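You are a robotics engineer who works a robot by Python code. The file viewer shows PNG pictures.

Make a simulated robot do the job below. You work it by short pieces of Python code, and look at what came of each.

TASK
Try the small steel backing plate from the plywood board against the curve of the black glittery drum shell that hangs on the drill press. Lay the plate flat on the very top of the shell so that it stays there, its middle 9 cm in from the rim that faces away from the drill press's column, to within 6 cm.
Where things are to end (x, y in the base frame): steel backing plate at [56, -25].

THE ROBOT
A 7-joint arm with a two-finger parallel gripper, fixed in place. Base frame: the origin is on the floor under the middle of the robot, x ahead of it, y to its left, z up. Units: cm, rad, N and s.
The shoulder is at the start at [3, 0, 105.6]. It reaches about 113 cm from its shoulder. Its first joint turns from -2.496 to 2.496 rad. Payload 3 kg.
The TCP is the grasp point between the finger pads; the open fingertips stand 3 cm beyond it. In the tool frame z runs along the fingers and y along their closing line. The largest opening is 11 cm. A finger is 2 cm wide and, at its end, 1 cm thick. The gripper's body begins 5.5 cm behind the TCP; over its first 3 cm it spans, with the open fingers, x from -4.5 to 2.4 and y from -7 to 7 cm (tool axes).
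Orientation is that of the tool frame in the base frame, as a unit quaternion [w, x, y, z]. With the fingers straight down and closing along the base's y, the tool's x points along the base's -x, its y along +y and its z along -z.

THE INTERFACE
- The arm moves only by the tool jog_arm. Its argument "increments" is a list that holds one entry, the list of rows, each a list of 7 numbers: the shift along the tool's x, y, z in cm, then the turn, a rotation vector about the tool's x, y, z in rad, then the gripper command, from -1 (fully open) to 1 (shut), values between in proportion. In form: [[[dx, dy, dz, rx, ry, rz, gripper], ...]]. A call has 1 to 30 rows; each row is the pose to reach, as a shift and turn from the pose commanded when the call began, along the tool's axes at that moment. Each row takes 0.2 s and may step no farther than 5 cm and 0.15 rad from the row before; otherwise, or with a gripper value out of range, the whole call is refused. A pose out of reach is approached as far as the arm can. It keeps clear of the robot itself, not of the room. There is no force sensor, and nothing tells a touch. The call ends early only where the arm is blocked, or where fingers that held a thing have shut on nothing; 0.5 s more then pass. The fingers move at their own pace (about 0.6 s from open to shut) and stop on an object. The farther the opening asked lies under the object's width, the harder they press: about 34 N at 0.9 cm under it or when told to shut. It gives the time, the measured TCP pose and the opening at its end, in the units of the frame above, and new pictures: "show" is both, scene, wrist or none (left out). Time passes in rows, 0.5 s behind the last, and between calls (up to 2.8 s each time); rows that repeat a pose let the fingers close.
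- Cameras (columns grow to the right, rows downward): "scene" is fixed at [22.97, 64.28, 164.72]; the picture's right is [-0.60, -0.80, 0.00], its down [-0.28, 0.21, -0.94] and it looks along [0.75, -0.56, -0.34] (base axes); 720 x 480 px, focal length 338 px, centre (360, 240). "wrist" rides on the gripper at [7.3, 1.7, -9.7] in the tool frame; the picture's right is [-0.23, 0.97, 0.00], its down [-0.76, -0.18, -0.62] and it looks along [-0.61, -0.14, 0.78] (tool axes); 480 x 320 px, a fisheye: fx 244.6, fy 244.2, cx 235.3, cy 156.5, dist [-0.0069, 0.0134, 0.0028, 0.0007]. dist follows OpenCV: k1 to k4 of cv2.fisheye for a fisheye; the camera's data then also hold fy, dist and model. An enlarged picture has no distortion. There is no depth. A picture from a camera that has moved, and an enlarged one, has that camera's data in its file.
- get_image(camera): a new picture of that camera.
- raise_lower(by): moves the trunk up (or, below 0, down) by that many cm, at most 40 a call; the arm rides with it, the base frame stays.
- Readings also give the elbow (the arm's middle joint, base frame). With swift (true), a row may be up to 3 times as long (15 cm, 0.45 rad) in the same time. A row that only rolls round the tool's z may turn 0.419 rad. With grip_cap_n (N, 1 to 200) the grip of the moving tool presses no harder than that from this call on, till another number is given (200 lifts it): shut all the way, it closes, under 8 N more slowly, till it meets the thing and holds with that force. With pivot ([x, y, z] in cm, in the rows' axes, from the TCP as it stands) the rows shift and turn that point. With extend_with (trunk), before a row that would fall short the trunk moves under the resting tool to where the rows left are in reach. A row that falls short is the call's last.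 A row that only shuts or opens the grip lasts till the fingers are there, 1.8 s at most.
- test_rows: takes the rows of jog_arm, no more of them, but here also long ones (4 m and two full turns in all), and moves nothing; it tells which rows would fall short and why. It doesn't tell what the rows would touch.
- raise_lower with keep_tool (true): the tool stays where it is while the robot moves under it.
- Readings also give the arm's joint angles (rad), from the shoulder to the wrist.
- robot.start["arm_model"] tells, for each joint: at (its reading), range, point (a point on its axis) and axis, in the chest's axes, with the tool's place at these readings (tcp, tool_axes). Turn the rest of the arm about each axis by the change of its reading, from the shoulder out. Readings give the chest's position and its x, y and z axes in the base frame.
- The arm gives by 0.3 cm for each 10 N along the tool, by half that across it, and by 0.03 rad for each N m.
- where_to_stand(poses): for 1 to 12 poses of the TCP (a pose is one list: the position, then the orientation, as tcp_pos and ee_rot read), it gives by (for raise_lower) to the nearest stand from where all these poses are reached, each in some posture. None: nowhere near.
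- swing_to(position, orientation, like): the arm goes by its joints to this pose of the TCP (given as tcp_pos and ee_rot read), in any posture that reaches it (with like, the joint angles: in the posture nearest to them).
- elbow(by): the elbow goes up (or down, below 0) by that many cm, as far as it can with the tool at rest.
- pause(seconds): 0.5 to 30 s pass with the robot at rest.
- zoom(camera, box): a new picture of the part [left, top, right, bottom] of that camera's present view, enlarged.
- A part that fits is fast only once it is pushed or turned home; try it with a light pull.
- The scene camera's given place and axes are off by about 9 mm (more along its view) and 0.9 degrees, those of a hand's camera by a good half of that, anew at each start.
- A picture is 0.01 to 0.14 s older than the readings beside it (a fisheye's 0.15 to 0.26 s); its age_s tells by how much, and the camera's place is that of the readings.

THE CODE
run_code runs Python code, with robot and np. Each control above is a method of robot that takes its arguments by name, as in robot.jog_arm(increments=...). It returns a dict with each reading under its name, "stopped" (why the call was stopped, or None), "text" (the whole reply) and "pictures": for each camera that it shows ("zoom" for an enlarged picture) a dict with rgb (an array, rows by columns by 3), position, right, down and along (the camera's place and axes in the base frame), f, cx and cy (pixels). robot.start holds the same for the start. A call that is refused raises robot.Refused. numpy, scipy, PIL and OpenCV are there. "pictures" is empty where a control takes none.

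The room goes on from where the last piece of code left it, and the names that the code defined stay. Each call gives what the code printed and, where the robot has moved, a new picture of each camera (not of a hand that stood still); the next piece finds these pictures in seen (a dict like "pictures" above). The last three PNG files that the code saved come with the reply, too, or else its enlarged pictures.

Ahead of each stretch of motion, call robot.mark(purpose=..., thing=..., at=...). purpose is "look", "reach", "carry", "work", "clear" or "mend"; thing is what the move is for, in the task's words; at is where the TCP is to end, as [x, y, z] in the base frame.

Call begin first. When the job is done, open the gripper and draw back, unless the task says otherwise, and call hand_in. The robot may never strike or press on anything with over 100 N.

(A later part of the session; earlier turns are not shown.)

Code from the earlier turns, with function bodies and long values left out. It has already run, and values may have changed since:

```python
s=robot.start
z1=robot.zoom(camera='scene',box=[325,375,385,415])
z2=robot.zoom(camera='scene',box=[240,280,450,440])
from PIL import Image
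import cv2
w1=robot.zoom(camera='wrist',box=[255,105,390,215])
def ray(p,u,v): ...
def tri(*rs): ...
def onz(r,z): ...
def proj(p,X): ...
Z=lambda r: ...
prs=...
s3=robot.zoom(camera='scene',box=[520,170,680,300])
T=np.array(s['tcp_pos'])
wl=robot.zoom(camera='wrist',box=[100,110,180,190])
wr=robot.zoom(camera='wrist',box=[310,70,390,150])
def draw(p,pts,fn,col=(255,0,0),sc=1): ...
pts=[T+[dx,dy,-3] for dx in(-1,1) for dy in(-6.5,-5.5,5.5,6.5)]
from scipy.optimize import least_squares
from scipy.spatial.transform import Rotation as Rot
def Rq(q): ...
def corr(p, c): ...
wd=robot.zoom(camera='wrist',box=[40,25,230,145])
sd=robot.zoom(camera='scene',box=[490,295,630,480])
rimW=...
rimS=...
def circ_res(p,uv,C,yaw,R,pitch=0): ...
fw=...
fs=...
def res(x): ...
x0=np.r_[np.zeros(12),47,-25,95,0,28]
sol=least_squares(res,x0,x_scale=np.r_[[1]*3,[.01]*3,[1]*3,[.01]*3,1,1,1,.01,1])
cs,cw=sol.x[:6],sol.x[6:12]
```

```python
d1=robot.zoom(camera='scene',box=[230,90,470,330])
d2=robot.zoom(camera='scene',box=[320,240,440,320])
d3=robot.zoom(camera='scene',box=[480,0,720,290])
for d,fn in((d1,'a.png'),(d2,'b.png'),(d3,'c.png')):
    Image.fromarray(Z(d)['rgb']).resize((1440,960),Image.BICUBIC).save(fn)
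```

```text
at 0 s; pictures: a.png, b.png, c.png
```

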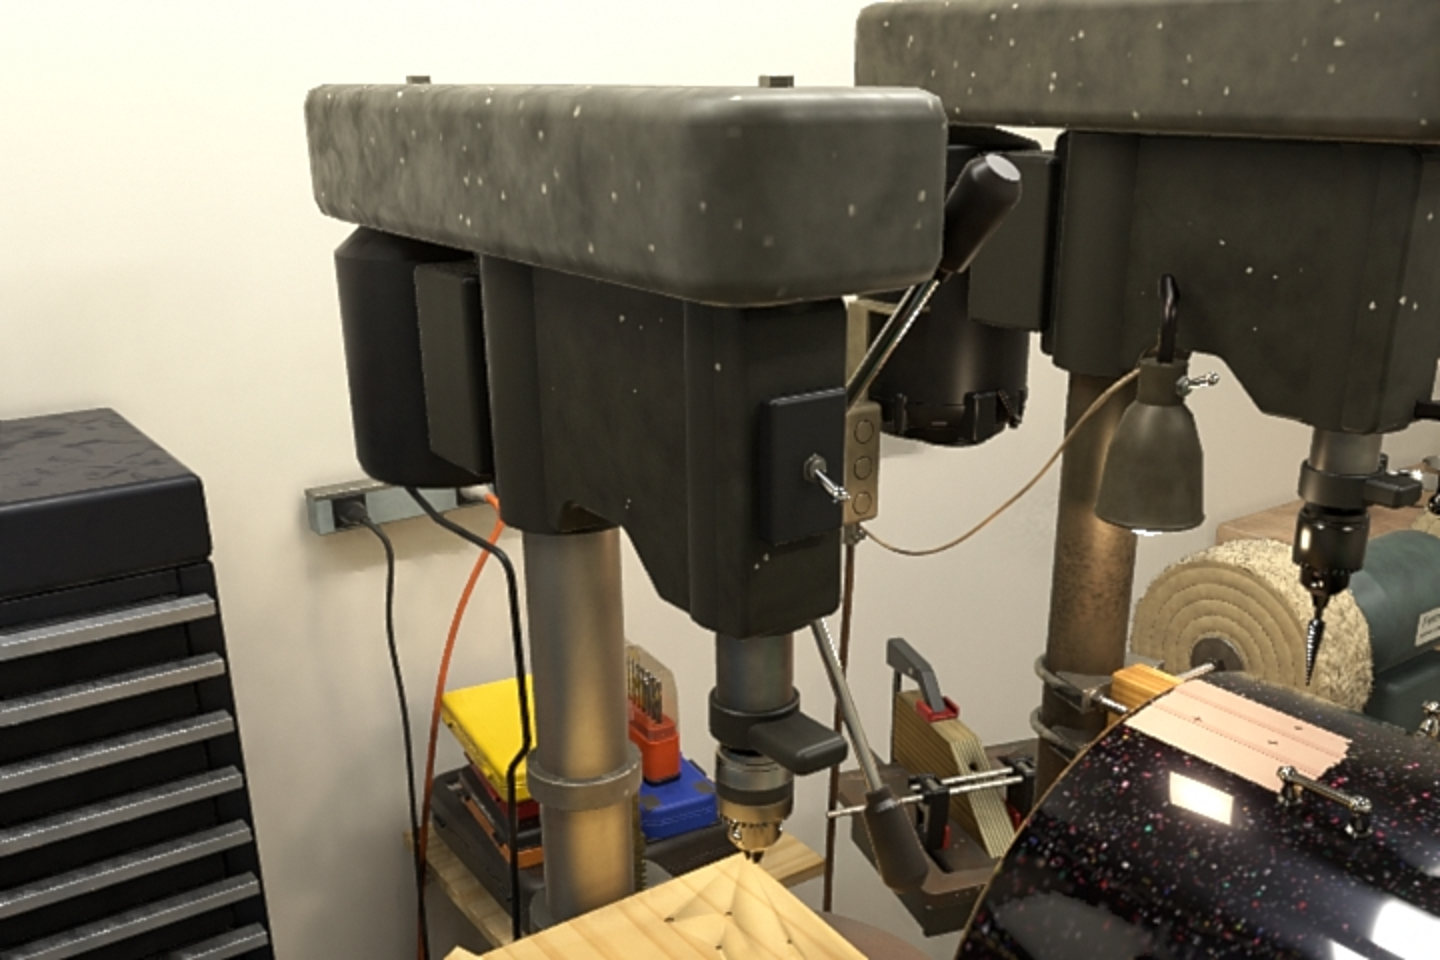

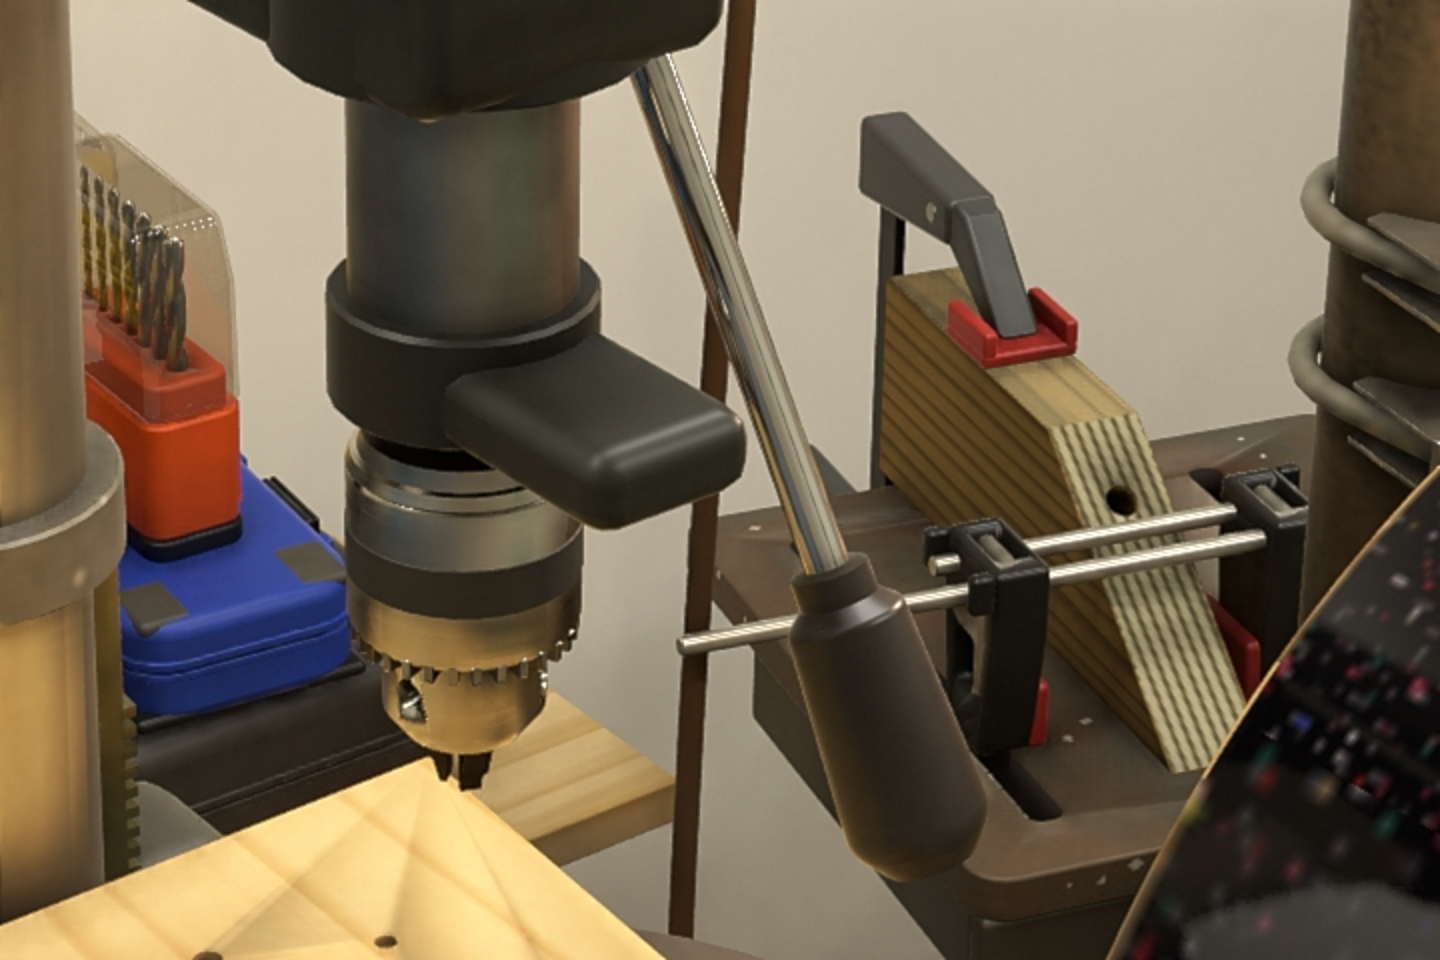

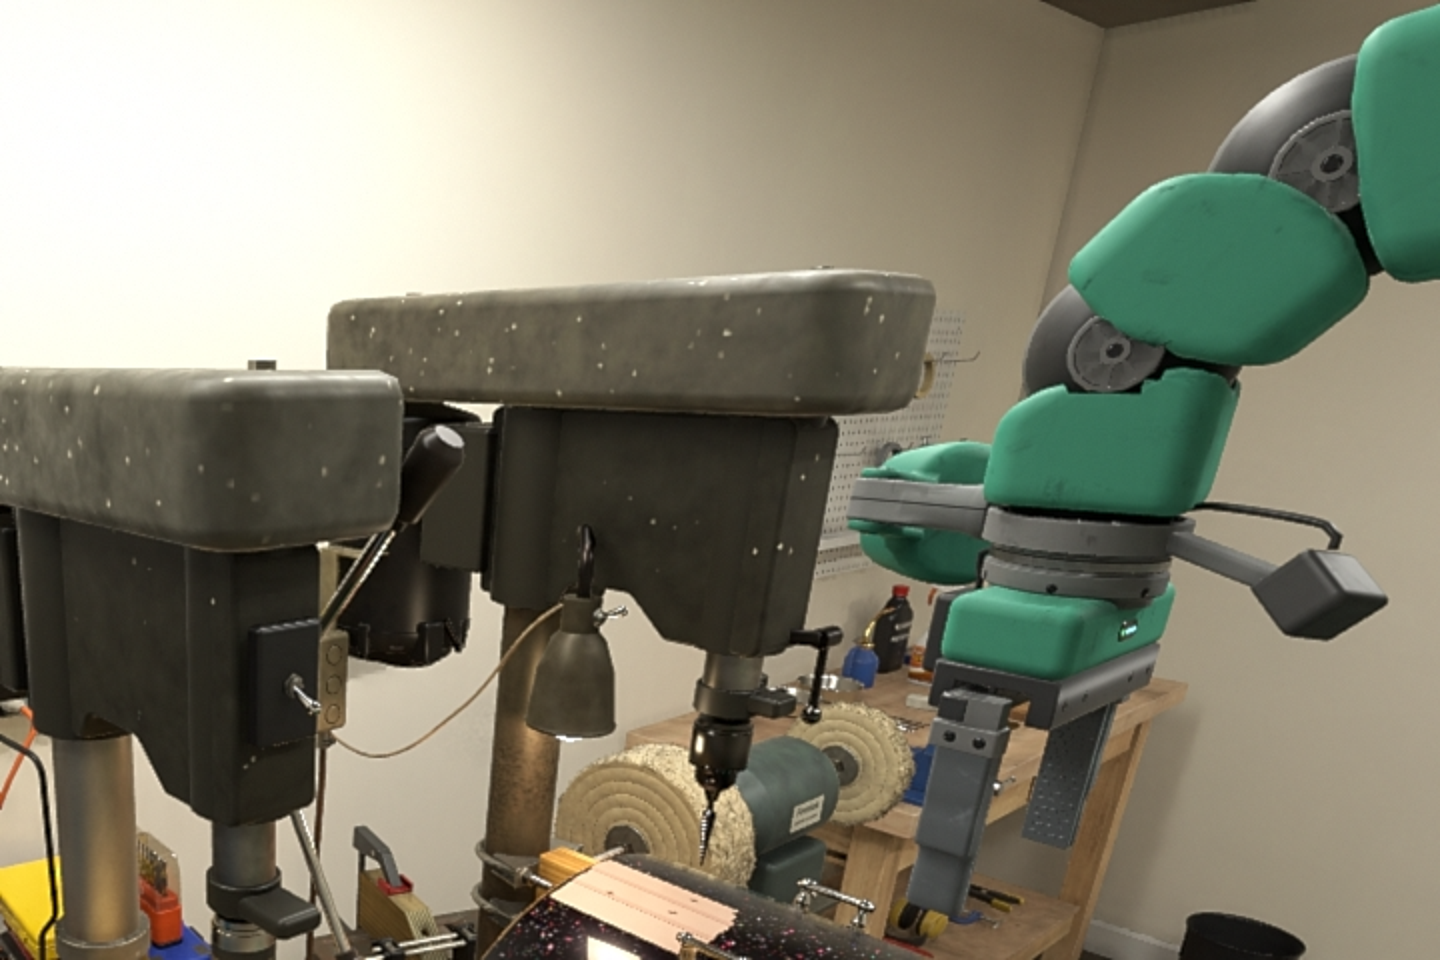

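```python
def ony(r,y):
    o,d=r;return o+d*(y-o[1])/d[1]
def onx(r,x):
    o,d=r;return o+d*(x-o[0])/d[0]
np.set_printoptions(precision=1,suppress=True)
D1,D2,D3=[corr(Z(d),cs) for d in(d1,d2,d3)];W1=corr(Z(w1),cw)
print('chuck tip',tri(ray(D2,460/2,785/2),ray(W1,214,388)))
print('knob end',tri(ray(D2,915/2,845/2),ray(W1,86,347)))
for y in (18,20,22):
    print('y',y)
    for n,uv in dict(toggle=(843,495),togbase=(815,467),coverfront_top=(830,95),coverfront_bot=(840,295),stop=(825,755),col=(575,640)).items():
        print('  ',n,ony(ray(D1,uv[0]/2,uv[1]/2),y))
for y in (8,10,12,14): print('upper handle',ony(ray(D1,1000/2,170/2),y))
for y in (26,28,30): print('cover corner',ony(ray(D1,700/2,300/2),y),ony(ray(D1,700/2,95/2),y))
print('press 2')
for n,uv in dict(bit=(703,862),crank=(835,635),ball=(812,712),head=(825,430),covb=(880,412),covt=(890,272),stop=(790,703)).items():
    print('  ',n,ony(ray(D3,uv[0]/2,uv[1]/2),-25),ony(ray(D3,uv[0]/2,uv[1]/2),-30))
print('cov corner',ony(ray(D3,830/2,412/2),-16),ony(ray(D3,922/2,400/2),-34))
print('hand')
for n,uv in dict(br=(850,480),br2=(848,520),g1=(950,440),g2=(940,585),g3=(862,550),cam=(1388,600),cam2=(1330,640)).items():
    print('  ',n,[ony(ray(D3,uv[0]/2,uv[1]/2),y)-T for y in (3,9.4,13)])
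```

```text
chuck tip (array([ 81.9,  21.3, 119.4]), [np.float64(0.03633722398503833), np.float64(0.0363372239850739)])
knob end (array([ 77.9,  12.1, 116.6]), [np.float64(0.14107590017663635), np.float64(0.14107590017664984)])
y 18
   toggle [ 77.9  18.  143.6]
   togbase [ 80.5  18.  144.7]
   coverfront_top [ 79.7  18.  164.4]
   coverfront_bot [ 78.6  18.  154.5]
   stop [ 79.1  18.  127. ]
   col [110.1  18.  124.2]
y 20
   toggle [ 75.6  20.  144.5]
   togbase [ 78.   20.  145.5]
   coverfront_top [ 77.3  20.  164.4]
   coverfront_bot [ 76.2  20.  154.9]
   stop [ 76.6  20.  128.6]
   col [106.3  20.  125.9]
y 22
   toggle [ 73.2  22.  145.4]
   togbase [ 75.5  22.  146.4]
   coverfront_top [ 74.8  22.  164.4]
   coverfront_bot [ 73.8  22.  155.3]
   stop [ 74.2  22.  130.2]
   col [102.6  22.  127.7]
upper handle [ 77.1   8.  160.5]
upper handle [ 75.2  10.  160.7]
upper handle [ 73.3  12.  160.8]
upper handle [ 71.4  14.  161. ]
cover corner [ 80.   26.  154.7] [ 79.7  26.  164.4]
cover corner [ 77.   28.  155.2] [ 76.8  28.  164.4]
cover corner [ 74.   30.  155.8] [ 73.8  30.  164.4]
press 2
   bit [ 73.3 -25.  122.4] [ 76.2 -30.  120. ]
   crank [ 65.4 -25.  145.1] [ 67.7 -30.  144. ]
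   ball [ 66.  -25.  138.5] [ 68.4 -30.  137.1]
   head [ 69.  -25.  160.5] [ 71.6 -30.  160.2]
   covb [ 65.2 -25.  161.9] [ 67.5 -30.  161.7]
   covt [ 66.3 -25.  171.4] [ 68.8 -30.  171.7]
   stop [ 68.  -25.  138.9] [ 70.5 -30.  137.4]
cov corner [ 64.3 -16.  162.1] [ 66.4 -34.  162.6]
hand
   br [array([13. , -6.4, 13. ]), array([ 9.8,  0. , 13.6]), array([ 8.1,  3.6, 13.9])]
   br2 [array([12.7, -6.4, 11. ]), array([ 9.6,  0. , 11.8]), array([ 7.8,  3.6, 12.2])]
   g1 [array([ 8.5, -6.4, 15.3]), array([ 5.8,  0. , 15.6]), array([ 4.3,  3.6, 15.8])]
   g2 [array([ 7.5, -6.4,  8.3]), array([5. , 0. , 9.4]), array([ 3.5,  3.6, 10. ])]
   g3 [array([11.6, -6.4,  9.6]), array([ 8.7,  0. , 10.5]), array([ 7. ,  3.6, 11. ])]
   cam [array([-8.6, -6.4, 10.1]), array([-9.5,  0. , 10.9]), array([-10. ,   3.6,  11.4])]
   cam2 [array([-7.4, -6.4,  8.3]), array([-8.4,  0. ,  9.3]), array([-9. ,  3.6,  9.9])]
at 0 s; pictures: none, as the robot has not moved
```

```python
R0=Rq([0,0,1,0])
def Ryaw(deg): return Rot.from_euler('z',deg,degrees=True).as_matrix()@R0
def quat(R):
    q=Rot.from_matrix(R).as_quat();return [q[3],q[0],q[1],q[2]]
cmd=dict(p=np.array(s['tcp_pos']),R=R0.copy(),g=-1.0)
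def gval(w): return float(np.clip(1-2*w/11,-1,1))
def mkrows(poses):
    rows=[]
    for p,R,g in poses:
        rows.append([float(v) for v in np.r_[cmd['R'].T@(np.array(p)-cmd['p']),Rot.from_matrix(cmd['R'].T@R).as_rotvec(),g]])
    return rows
def line(p,R,g,n,ctrl=None):
    out=[];rv=Rot.from_matrix(cmd['R'].T@R).as_rotvec();p=np.array(p,float)
    for i in range(1,n+1):
        t=i/n;u=t*t*(3-2*t)
        P=[cmd['p']]+[np.array(c,float) for c in (ctrl or [])]+[p]
        while len(P)>1: P=[a*(1-u)+b*u for a,b in zip(P[:-1],P[1:])]
        out.append((P[0],cmd['R']@Rot.from_rotvec(rv*u).as_matrix(),cmd['g']+(g-cmd['g'])*u))
    return out
def go(poses,**kw):
    r=robot.jog_arm(increments=[mkrows(poses)],**kw)
    cmd.update(p=np.array(poses[-1][0]),R=poses[-1][1],g=poses[-1][2])
    print(r['text']);return r
ps=line([57,34,123],Ryaw(-8.5),gval(5),14,ctrl=[[47,30,137]])
print(robot.test_rows(increments=[mkrows(ps+[([67.5,32.7,110.5],Ryaw(-8.5),0),([60,32.7,120],Ryaw(-8.5),0),([50,10,130],Ryaw(-30),0),([56,-25,127],Ryaw(-70),0),([56,-25,120],Ryaw(-70),0)])])['text'])
print(robot.where_to_stand(poses=[[67.5,32.7,110.5]+quat(Ryaw(-8.5)),[56,-25,121]+quat(Ryaw(-70))])['text'])
```

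```text
every row is in reach
by: 0.0
at 0 s; pictures: scene, wrist
```

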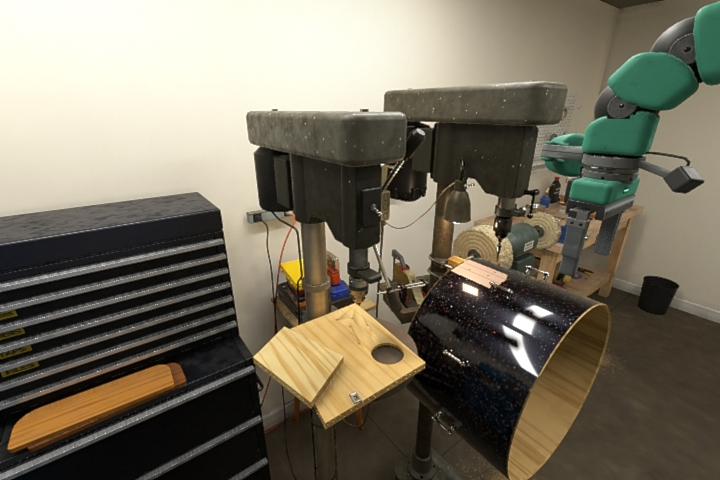

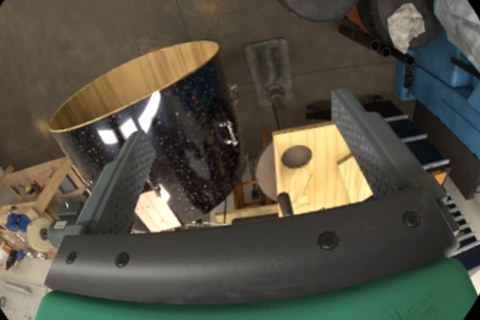

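```python
robot.mark(purpose='reach',thing='steel backing plate',at=[67.5,32.7,111])
r1=go(line([58,34,122],Ryaw(-8.5),gval(5),14,ctrl=[[47,30,136]]))
A1=Z(robot.zoom(camera='wrist',box=[205,105,285,185]))
A2=Z(robot.zoom(camera='wrist',box=[70,60,330,260]))
A3=Z(robot.zoom(camera='scene',box=[300,200,540,420]))
Image.fromarray(A1['rgb']).resize((960,960),Image.BICUBIC).save('a.png')
Image.fromarray(A2['rgb']).resize((960,960),Image.BICUBIC).save('b.png')
Image.fromarray(A3['rgb']).resize((1440,960),Image.BICUBIC).save('c.png')
```

```text
time_s: 4.0
tcp_pos: [58.04, 34.08, 122.1]
ee_rot: [-0.001, 0.072, 0.997, -0.001]
opening: 5.01
joint angles: [-0.161, 0.276, -0.248, 0.134, 0.332, 0.569, 0.735]
elbow: [38.08, 21.02, 149.08]
joints allow a turn about the tool's z of: [2.269, -3.84]
trunk travel left (down, up): [-43.4, 5.6]
chest position: [0.19, 0.05, 113.87]
chest axes: [[1.0, 0.0, -0.0005], [0.0, 1.0, 0.0], [0.0005, 0.0, 1.0]]
at 4 s; pictures: scene, wrist, a.png, b.png, c.png
```

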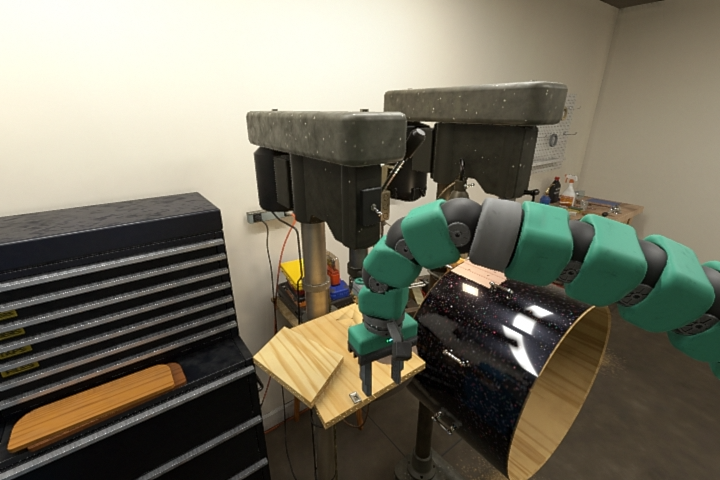

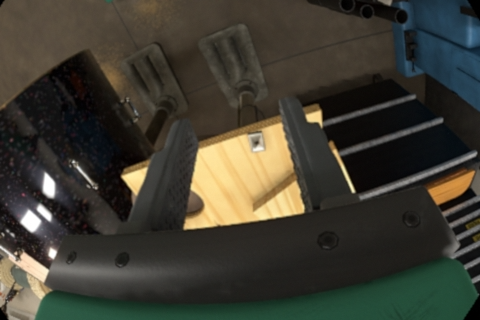

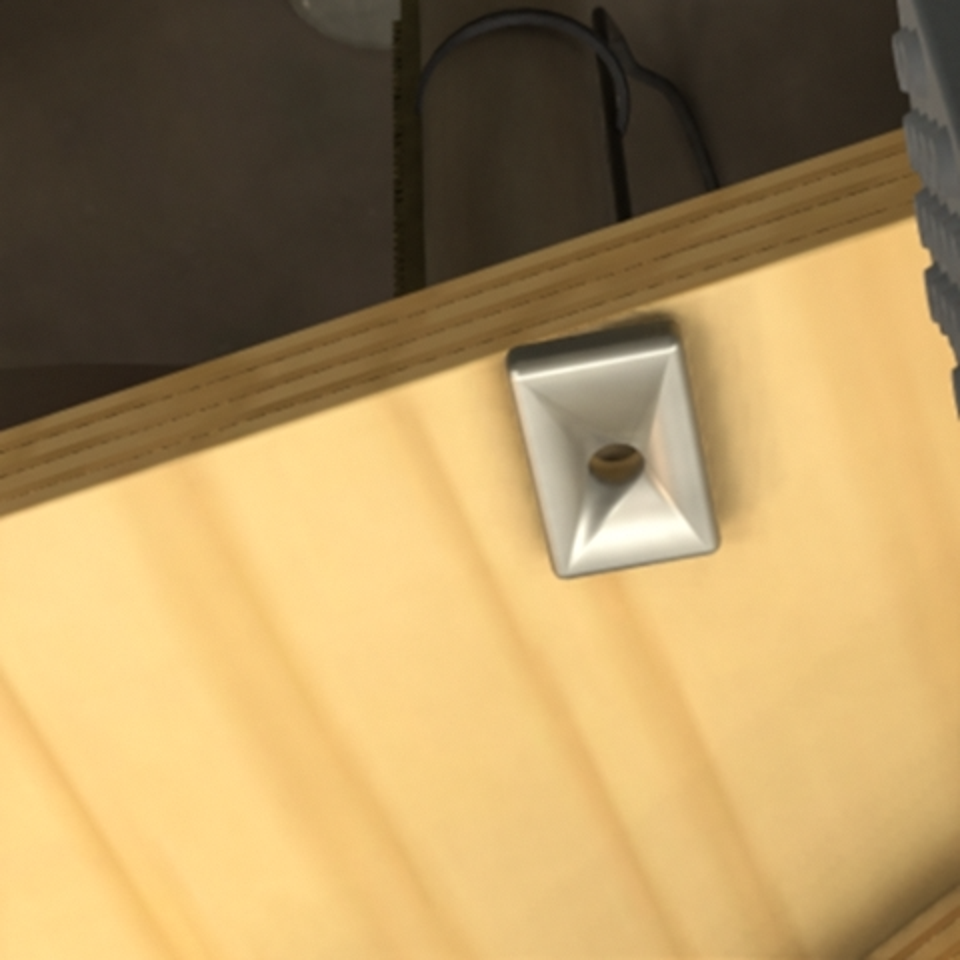

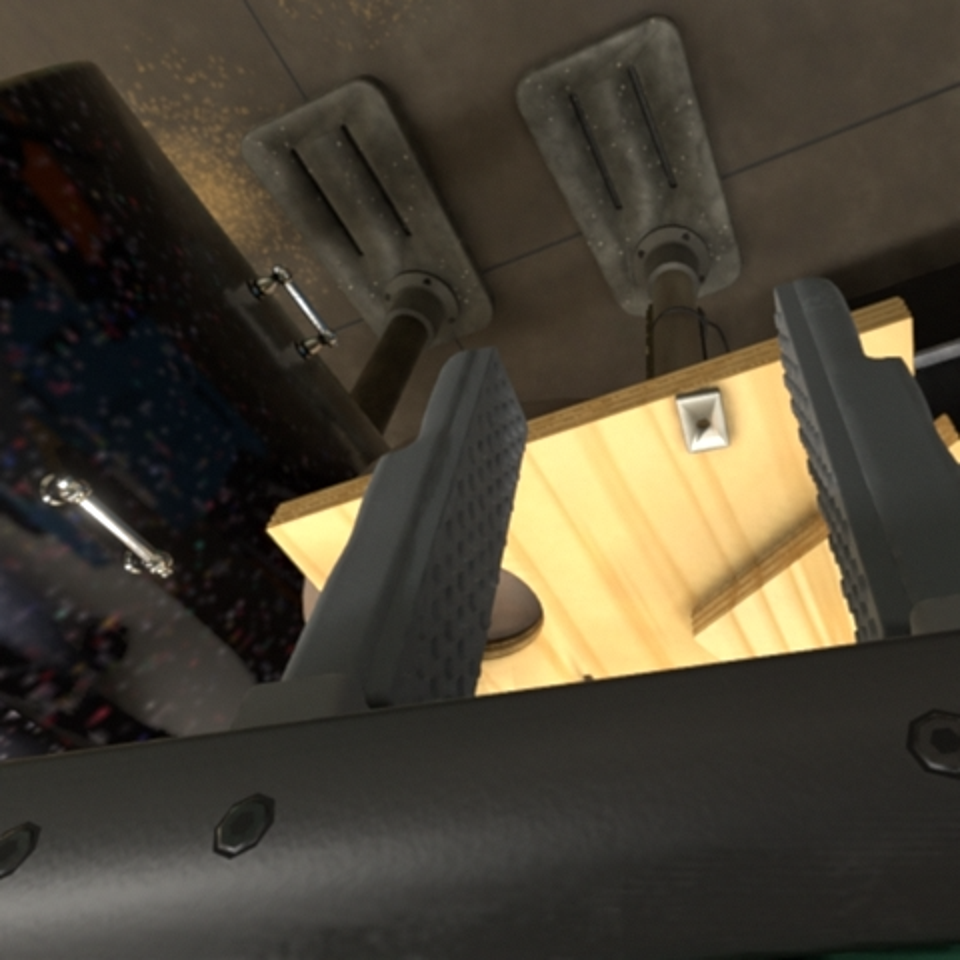

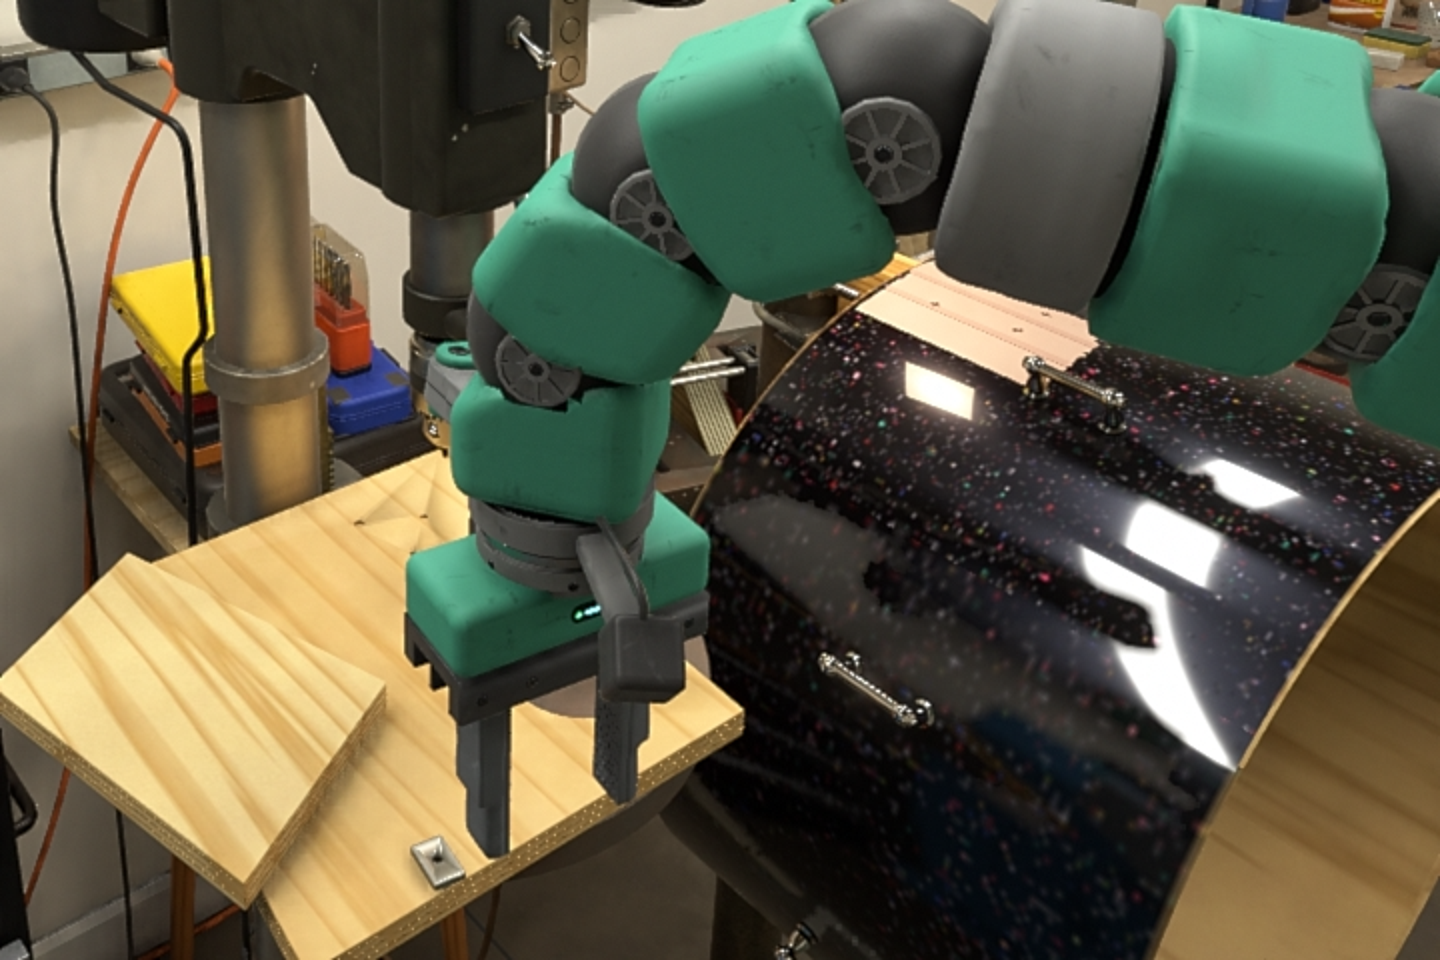

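```python
A4=Z(robot.zoom(camera='scene',box=[340,355,420,410]))
A5=Z(robot.zoom(camera='wrist',box=[160,70,330,200]))
A6=Z(robot.zoom(camera='wrist',box=[60,120,160,220]))
Image.fromarray(A4['rgb']).resize((1440,960),Image.BICUBIC).save('a.png')
Image.fromarray(A5['rgb']).resize((1440,1440),Image.BICUBIC).save('b.png')
Image.fromarray(A6['rgb']).resize((960,960),Image.BICUBIC).save('c.png')
np.set_printoptions(precision=4,suppress=True)
print({k:v for k,v in A5.items() if k!='rgb'})
for r,p in((s,Z(w1)),(r1,A5)):
    R=Rq(r['ee_rot']);print(R.T@(p['position']-r['tcp_pos']),R.T@p['right'],R.T@p['down'],R.T@p['along'])
```

```text
{'position': array([ 51.25,  37.05, 131.78]), 'right': array([ 0.3681,  0.9297, -0.002 ]), 'down': array([ 0.7288, -0.2873,  0.6215]), 'along': array([ 0.5773, -0.2303, -0.7834]), 'f': 630.6, 'cx': 210.0, 'cy': 303.3, 'age_s': 0.225}
[ 7.11  1.81 -9.73] [-0.2258  0.9742 -0.0014] [-0.7614 -0.1774 -0.6234] [-0.6076 -0.1398  0.7819]
[ 7.1642  1.9429 -9.6709] [-0.2307  0.9729 -0.0005] [-0.7614 -0.1809 -0.6225] [-0.6058 -0.1433  0.7826]
at 4 s; pictures: a.png, b.png, c.png
```

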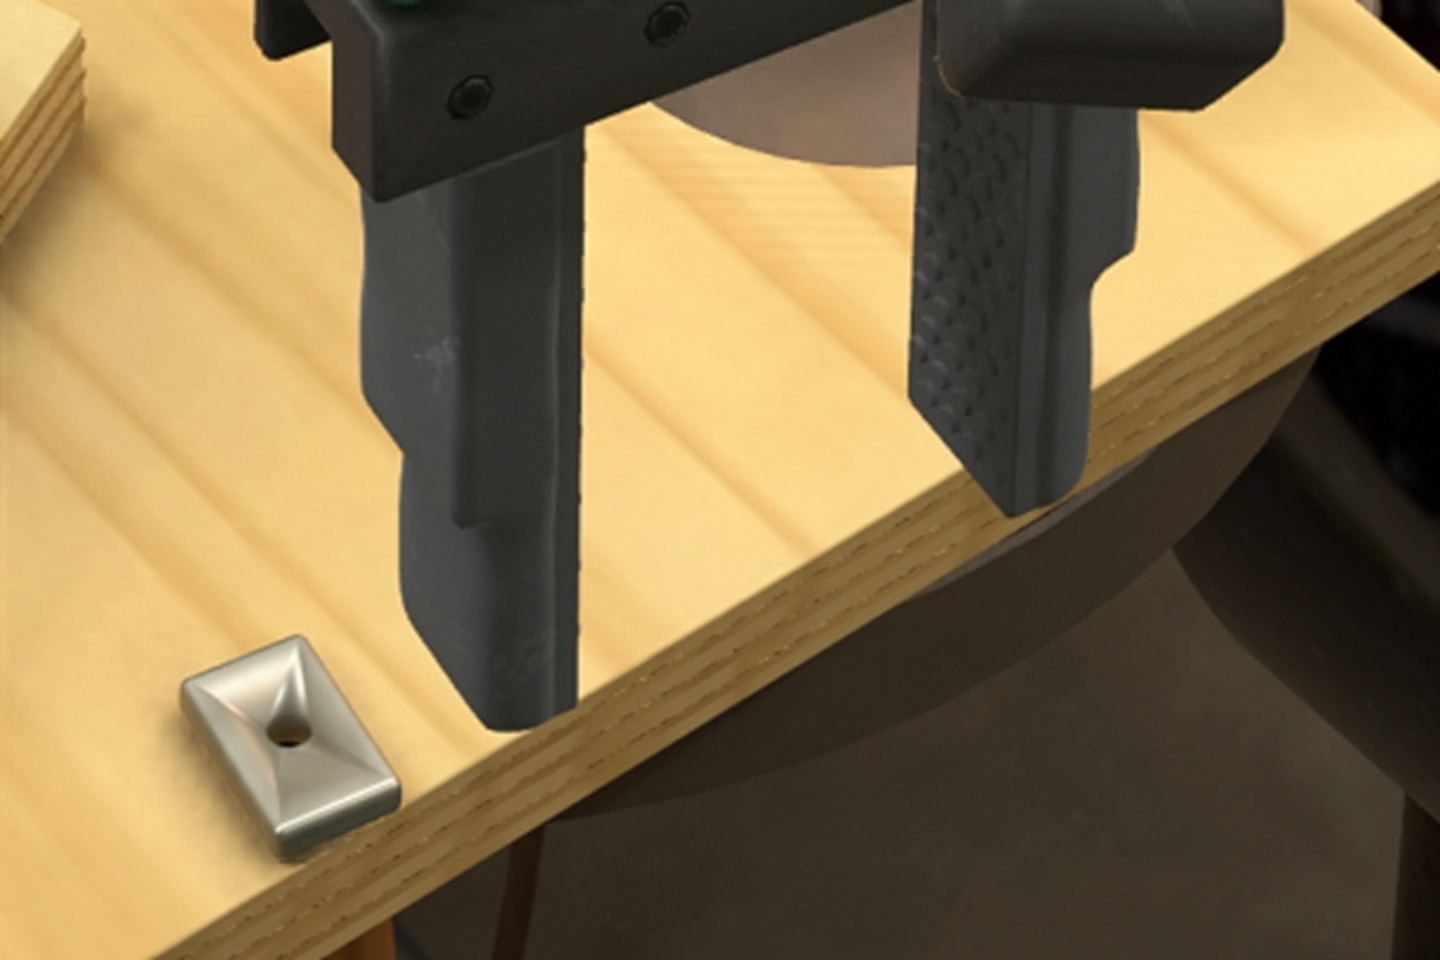

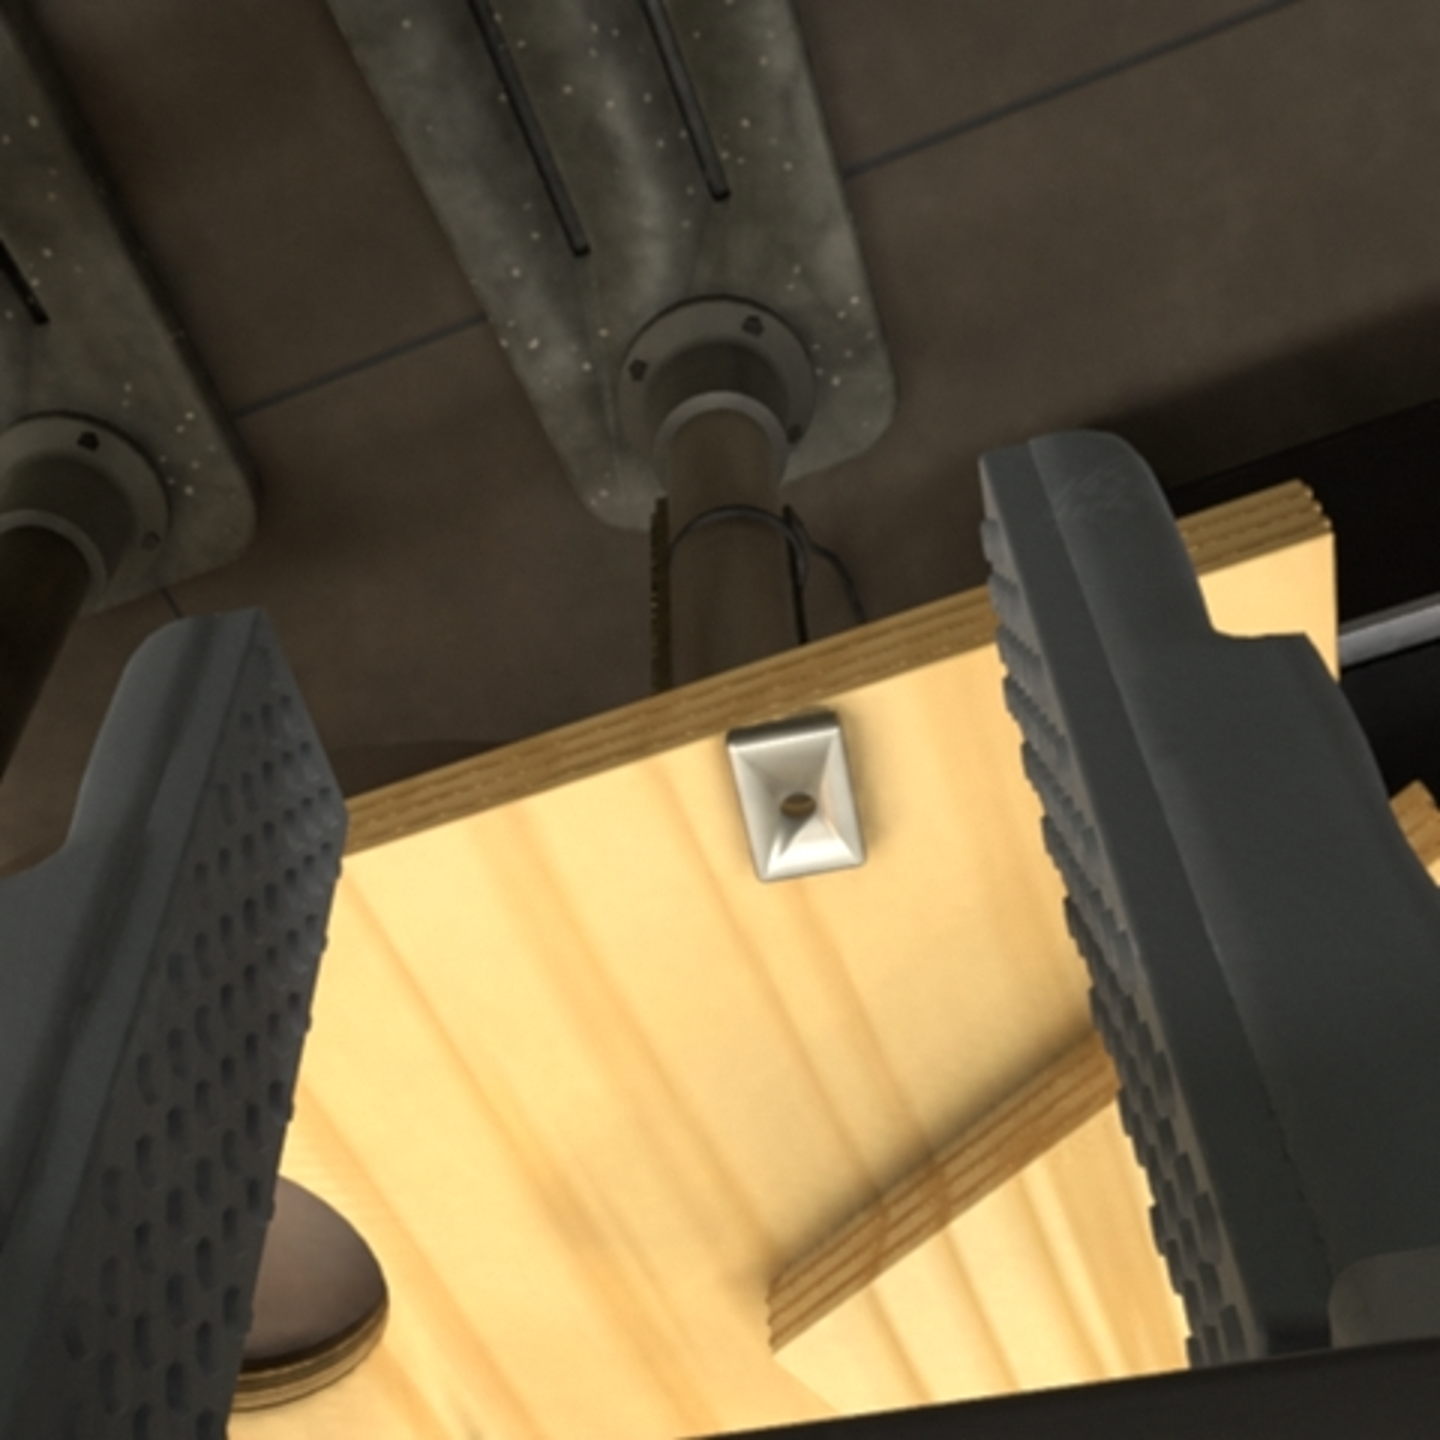

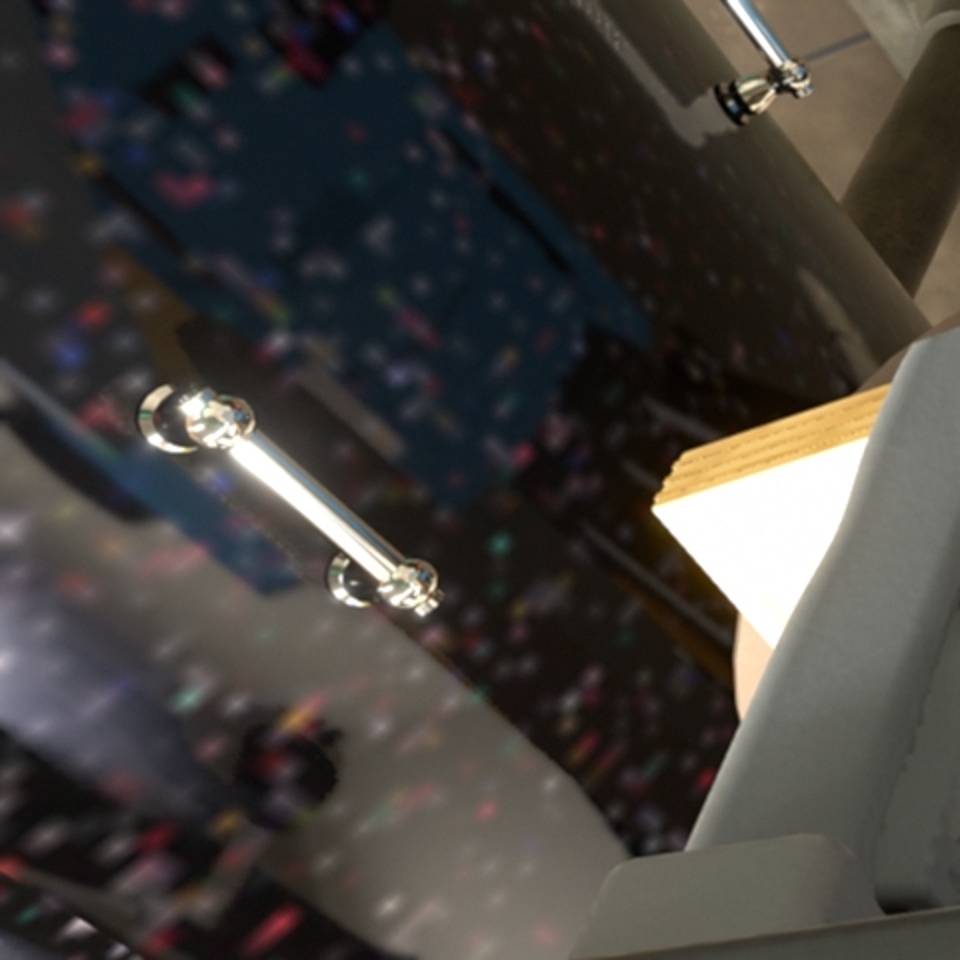

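```python
stops=[dict(r=s,cam=Z(w1)),dict(r=r1,cam=A5)]
obs=[] # (name, pic, stop or None, uv, sigma_px)
def O(n,p,k,u,v,sc=1,sg=1.0): obs.append((n,p,k,np.array([u,v],float)/sc,sg))
names=['c1','hole','h1','h2','h3','h4','h5','t1']
for n,(a,b) in zip(names,prs):
    O(n,Z(z2),None,*a,sg=1.5 if n=='hole' else .8);O(n,Z(w1),0,*b,sg=1.5 if n=='hole' else .8)
O('c1',A6,1,652,510,2,1.2);O('t1',A5,1,773,1354,3,1);O('c2',A5,1,1334,532,3,1);O('c2',Z(z2),None,301,430,1,.8)
O('ph',A1,1,616,464,2,1);O('ph',A4,None,289,730,2,1)
for n,a,b in [('p1',(722,549),(180,683)),('p2',(557,580),(301,632)),('p3',(508,372),(402,785)),('p4',(681,340),(279,840))]:
    O(n,A1,1,*a,2,2);O(n,A4,None,*b,2,2)
O('l1',A6,1,226,421,2,2);O('l1',Z(sd),None,213,357,2,1.2)
O('l2',A6,1,412,584,2,2);O('l2',Z(sd),None,122,295,2,1.2)
O('l3',A6,1,792,77,2,2);O('l3',Z(sd),None,70,642,2,1.2)
O('l4',A2,1,281,275,2,1.5);O('l4',Z(sd),None,147,713,2,1.2)
O('chuck',Z(d2),None,460,785,2,4);O('chuck',Z(w1),0,214,388,1,2);O('chuck',A2,1,588,677,2,2)
fobs=[] # (pic, is_wrist, stop, uv, sx, sy, sigma)
def F(p,w,k,u,v,sc,sx,sy,sg): fobs.append((p,w,k,np.array([u,v],float)/sc,sx,sy,sg))
F(Z(wl),1,0,558,268,2,1,-1,3);F(Z(wl),1,0,708,522,2,-1,-1,3);F(Z(wr),1,0,231,349,2,1,1,3);F(Z(wr),1,0,222,630,2,-1,1,3)
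F(Z(s3),0,0,771,640,2,1,-1,1.2);F(Z(s3),0,0,671,611,2,-1,-1,1.2)
F(A5,1,1,262,607,3,1,-1,1.5);F(A5,1,1,350,818,3,-1,-1,2);F(A5,1,1,979,454,3,1,1,1.5)
F(A4,0,1,1008,519,2,1,-1,2);F(A4,0,1,908,400,2,-1,-1,2);F(A4,0,1,578,708,2,1,1,2)
rims=[(Z(wd),0,rimW,1.2),(Z(sd),None,rimS,1.5)]
planes=[(['c1','c2','hole','h1','h2','h3','h4','h5'],.05),(['ph','p1','p2','p3','p4'],.03)]
extra=[]
def camM(p): 
    U,_,Vt=np.linalg.svd(np.stack([p['right'],p['down'],p['along']],1));return U@Vt
def BA(verbose=True,prior_y=None):
    global mount0
    ms=[(Rq(st['r']['ee_rot']).T@(st['cam']['position']-st['r']['tcp_pos']),Rq(st['r']['ee_rot']).T@camM(st['cam'])) for st in stops]
    mp=np.mean([m[0] for m in ms]+[[7.3,1.7,-9.7]],0);mR=Rot.from_matrix([m[1] for m in ms]).mean().as_matrix()
    pn=sorted({o[0] for o in obs});K=len(stops)
    P0=[tri(*[ray(o[1],*o[3]) for o in obs if o[0]==n])[0] for n in pn]
    def unpack(x):
        cs,cw=x[:6],x[6:12];circ=x[12:17];fg=x[17:20];e=x[20:20+6*K].reshape(K,6);P=dict(zip(pn,x[20+6*K:].reshape(-1,3)))
        tools=[(np.array(st['r']['tcp_pos'])+e[k,:3],Rot.from_rotvec(e[k,3:]).as_matrix()@Rq(st['r']['ee_rot'])) for k,st in enumerate(stops)]
        Mw=mR@Rot.from_rotvec(cw[3:]).as_matrix()
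        sc=corr(Z(z2),cs)
        def cam(p,k):
            q=dict(p)
            if k is None:
                for a in('position','right','down','along'): q[a]=sc[a]
                return q
            t,R=tools[k];q['position']=t+R@(mp+mR@cw[:3]);q['right'],q['down'],q['along']=(R@Mw).T;return q
        return cs,cw,circ,fg,e,P,tools,cam
    def res(x):
        cs,cw,circ,fg,e,P,tools,cam=unpack(x)
        r=[cs[:3]/[.6,.6,.9],cs[3:]/.01,cw[:3]/[.3,.3,.5],cw[3:]/.006,(fg-[1,0,3])/[.05,.05,.05],(e/[.07,.07,.07,.002,.002,.002]).ravel()]
        for (t,R),st in zip(tools,stops):
            r.append((t+R@mp-st['cam']['position'])/.07);r.append(Rot.from_matrix(R@mR@camM(st['cam']).T).as_rotvec()/.002)
        for n,p,k,uv,sg in obs: r.append((proj(cam(p,k),P[n])-uv)/sg)
        for p,w,k,uv,sx,sy,sg in fobs:
            t,R=tools[k];X=t+R@[sx*fg[0],sy*(stops[k]['r']['opening']/2+fg[1]),fg[2]]
            r.append((proj(cam(p,k if w else None),X)-uv)/sg)
        for ns,sg in planes:
            z=np.array([P[n][2] for n in ns]);r.append((z-z.mean())/sg)
        for p,k,uv,sg in rims: r.append(circ_res(cam(p,k),uv,circ[:3],circ[3],circ[4])/sg)
        for f in extra: r.append(np.atleast_1d(f(circ,P,cam)))
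        return np.concatenate(r)
    x0=np.r_[np.zeros(12),47,-24,92,0,27.5,1,0,3,np.zeros(6*K),np.ravel(P0)]
    so=least_squares(res,x0,x_scale='jac',loss='soft_l1',f_scale=2)
    sd_=np.sqrt(np.diag(np.linalg.inv(so.jac.T@so.jac)))
    u=unpack(so.x);us=unpack(sd_)
    if verbose:
        np.set_printoptions(precision=3,suppress=True)
        print('cost',so.cost,len(so.fun)-len(so.x),'max',np.abs(so.fun).max(),np.argmax(np.abs(so.fun)))
        for n,a,b in zip(['cs','cw','circ','fg'],u,us): print(n,a,b)
        print(u[4])
        for n in pn: print(n,u[5][n],us[5][n])
    return u
U=BA()
```

```text
cost 138.19074850443317 104 max 57.47849338514507 120
cs [-0.357 -0.053 -1.044 -0.013 -0.007 -0.002] [0.201 0.208 0.143 0.003 0.003 0.002]
cw [-0.165 -0.364  0.726 -0.012 -0.004 -0.001] [0.05  0.048 0.079 0.002 0.003 0.002]
circ [ 47.254 -24.313  90.968  -0.002  27.499] [0.175 0.402 0.468 0.003 0.204]
fg [0.971 0.061 2.991] [0.013 0.021 0.05 ]
[[ 0.035 -0.004 -0.003 -0.    -0.     0.001]
 [ 0.028  0.054  0.003 -0.001 -0.    -0.001]]
c1 [ 66.86   12.346 107.019] [0.111 0.15  0.139]
c2 [ 66.669  41.176 107.01 ] [0.112 0.095 0.142]
chuck [ 83.135  21.547 118.339] [0.39  0.185 0.303]
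h1 [ 82.584  21.324 107.025] [0.168 0.159 0.148]
h2 [ 87.795  14.413 107.025] [0.191 0.179 0.148]
h3 [ 90.246  18.947 107.029] [0.197 0.177 0.149]
h4 [ 93.333  15.912 107.012] [0.21  0.187 0.149]
h5 [ 95.31   19.883 107.009] [0.215 0.185 0.149]
hole [ 75.038  17.534 107.007] [0.177 0.174 0.149]
l1 [ 63.436   1.936 103.698] [0.276 0.551 0.484]
l2 [ 68.427   3.017 104.639] [0.458 0.753 0.644]
l3 [68.696  4.018 81.161] [0.506 0.725 1.058]
l4 [63.139  4.073 81.204] [0.461 0.736 1.044]
p1 [ 69.587  33.417 107.46 ] [0.13  0.092 0.151]
p2 [ 69.357  31.696 107.458] [0.129 0.094 0.151]
p3 [ 66.679  32.108 107.457] [0.117 0.089 0.151]
p4 [ 66.922  33.813 107.458] [0.118 0.088 0.15 ]
ph [ 68.16   32.742 107.46 ] [0.118 0.086 0.149]
t1 [ 79.259  28.457 108.553] [0.182 0.135 0.173]
at 4 s; pictures: none, as the robot has not moved
```

```python
obs[:]=[o for o in obs if not(o[0]=='chuck' and o[2]==1)]
extra.append(lambda c,P,cam:np.r_[(P['l1']-P['l2'])[1:]/.05,(P['l3']-P['l4'])[1:]/.05])
U=BA()
cam=U[7];P=U[5]
print('yaw',np.degrees(np.arctan2(*((P['p1']+P['p2']-P['p3']-P['p4'])[[1,0]]))),np.linalg.norm(P['p1']-P['p2']),np.linalg.norm(P['p2']-P['p3']))
# bracket's hinge cap seen in two tool poses
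rs=[]
for k,p,uv in((0,Z(d3),(878/2,470/2)),(1,A3,(455/2,350/2))):
    o,d=ray(cam(p,None),*uv);t,R=U[6][k];rs.append((R.T@(o-t),R.T@d))
print(tri(*rs))
B=Z(robot.zoom(camera='scene',box=[335,260,425,330]))
Image.fromarray(B['rgb']).resize((1440,960),Image.BICUBIC).save('a.png')
```

```text
cost 22.225961463971323 106 max 1.8525296920141041 9
cs [-0.318 -0.081 -1.043 -0.014 -0.007 -0.002] [0.2   0.207 0.143 0.003 0.003 0.002]
cw [-0.179 -0.354  0.728 -0.011 -0.003 -0.001] [0.049 0.048 0.079 0.002 0.003 0.002]
circ [ 47.241 -24.209  91.017  -0.001  27.472] [0.175 0.4   0.468 0.003 0.204]
fg [0.971 0.061 2.992] [0.013 0.021 0.05 ]
[[ 0.035 -0.001  0.001  0.    -0.     0.001]
 [ 0.029  0.051 -0.001 -0.     0.    -0.001]]
c1 [ 66.838  12.403 107.043] [0.11  0.148 0.139]
c2 [ 66.637  41.189 107.038] [0.112 0.095 0.141]
chuck [ 82.461  21.5   119.038] [0.309 0.179 0.243]
h1 [ 82.539  21.372 107.057] [0.168 0.158 0.147]
h2 [ 87.745  14.47  107.057] [0.19  0.177 0.148]
h3 [ 90.194  19.001 107.06 ] [0.197 0.175 0.148]
h4 [ 93.277  15.97  107.043] [0.21  0.185 0.149]
h5 [ 95.254  19.939 107.041] [0.215 0.183 0.149]
hole [ 75.     17.582 107.038] [0.177 0.173 0.148]
l1 [ 63.352   2.187 103.876] [0.255 0.498 0.444]
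l2 [ 68.93    2.184 103.883] [0.327 0.499 0.446]
l3 [68.678  4.086 81.178] [0.397 0.542 0.8  ]
l4 [63.144  4.087 81.178] [0.363 0.543 0.8  ]
p1 [ 69.55   33.442 107.491] [0.129 0.092 0.15 ]
p2 [ 69.321  31.723 107.489] [0.128 0.093 0.151]
p3 [ 66.647  32.132 107.488] [0.116 0.088 0.15 ]
p4 [ 66.889  33.835 107.489] [0.118 0.087 0.15 ]
ph [ 68.125  32.767 107.491] [0.117 0.085 0.148]
t1 [ 79.205  28.5   108.588] [0.181 0.133 0.172]
yaw -8.55685075116571 1.733823193487612 2.704633093905778
(array([ -8.751,  -0.196, -14.293]), [np.float64(0.045932598134263515), np.float64(0.04593259813426087)])
at 4 s; pictures: a.png
```

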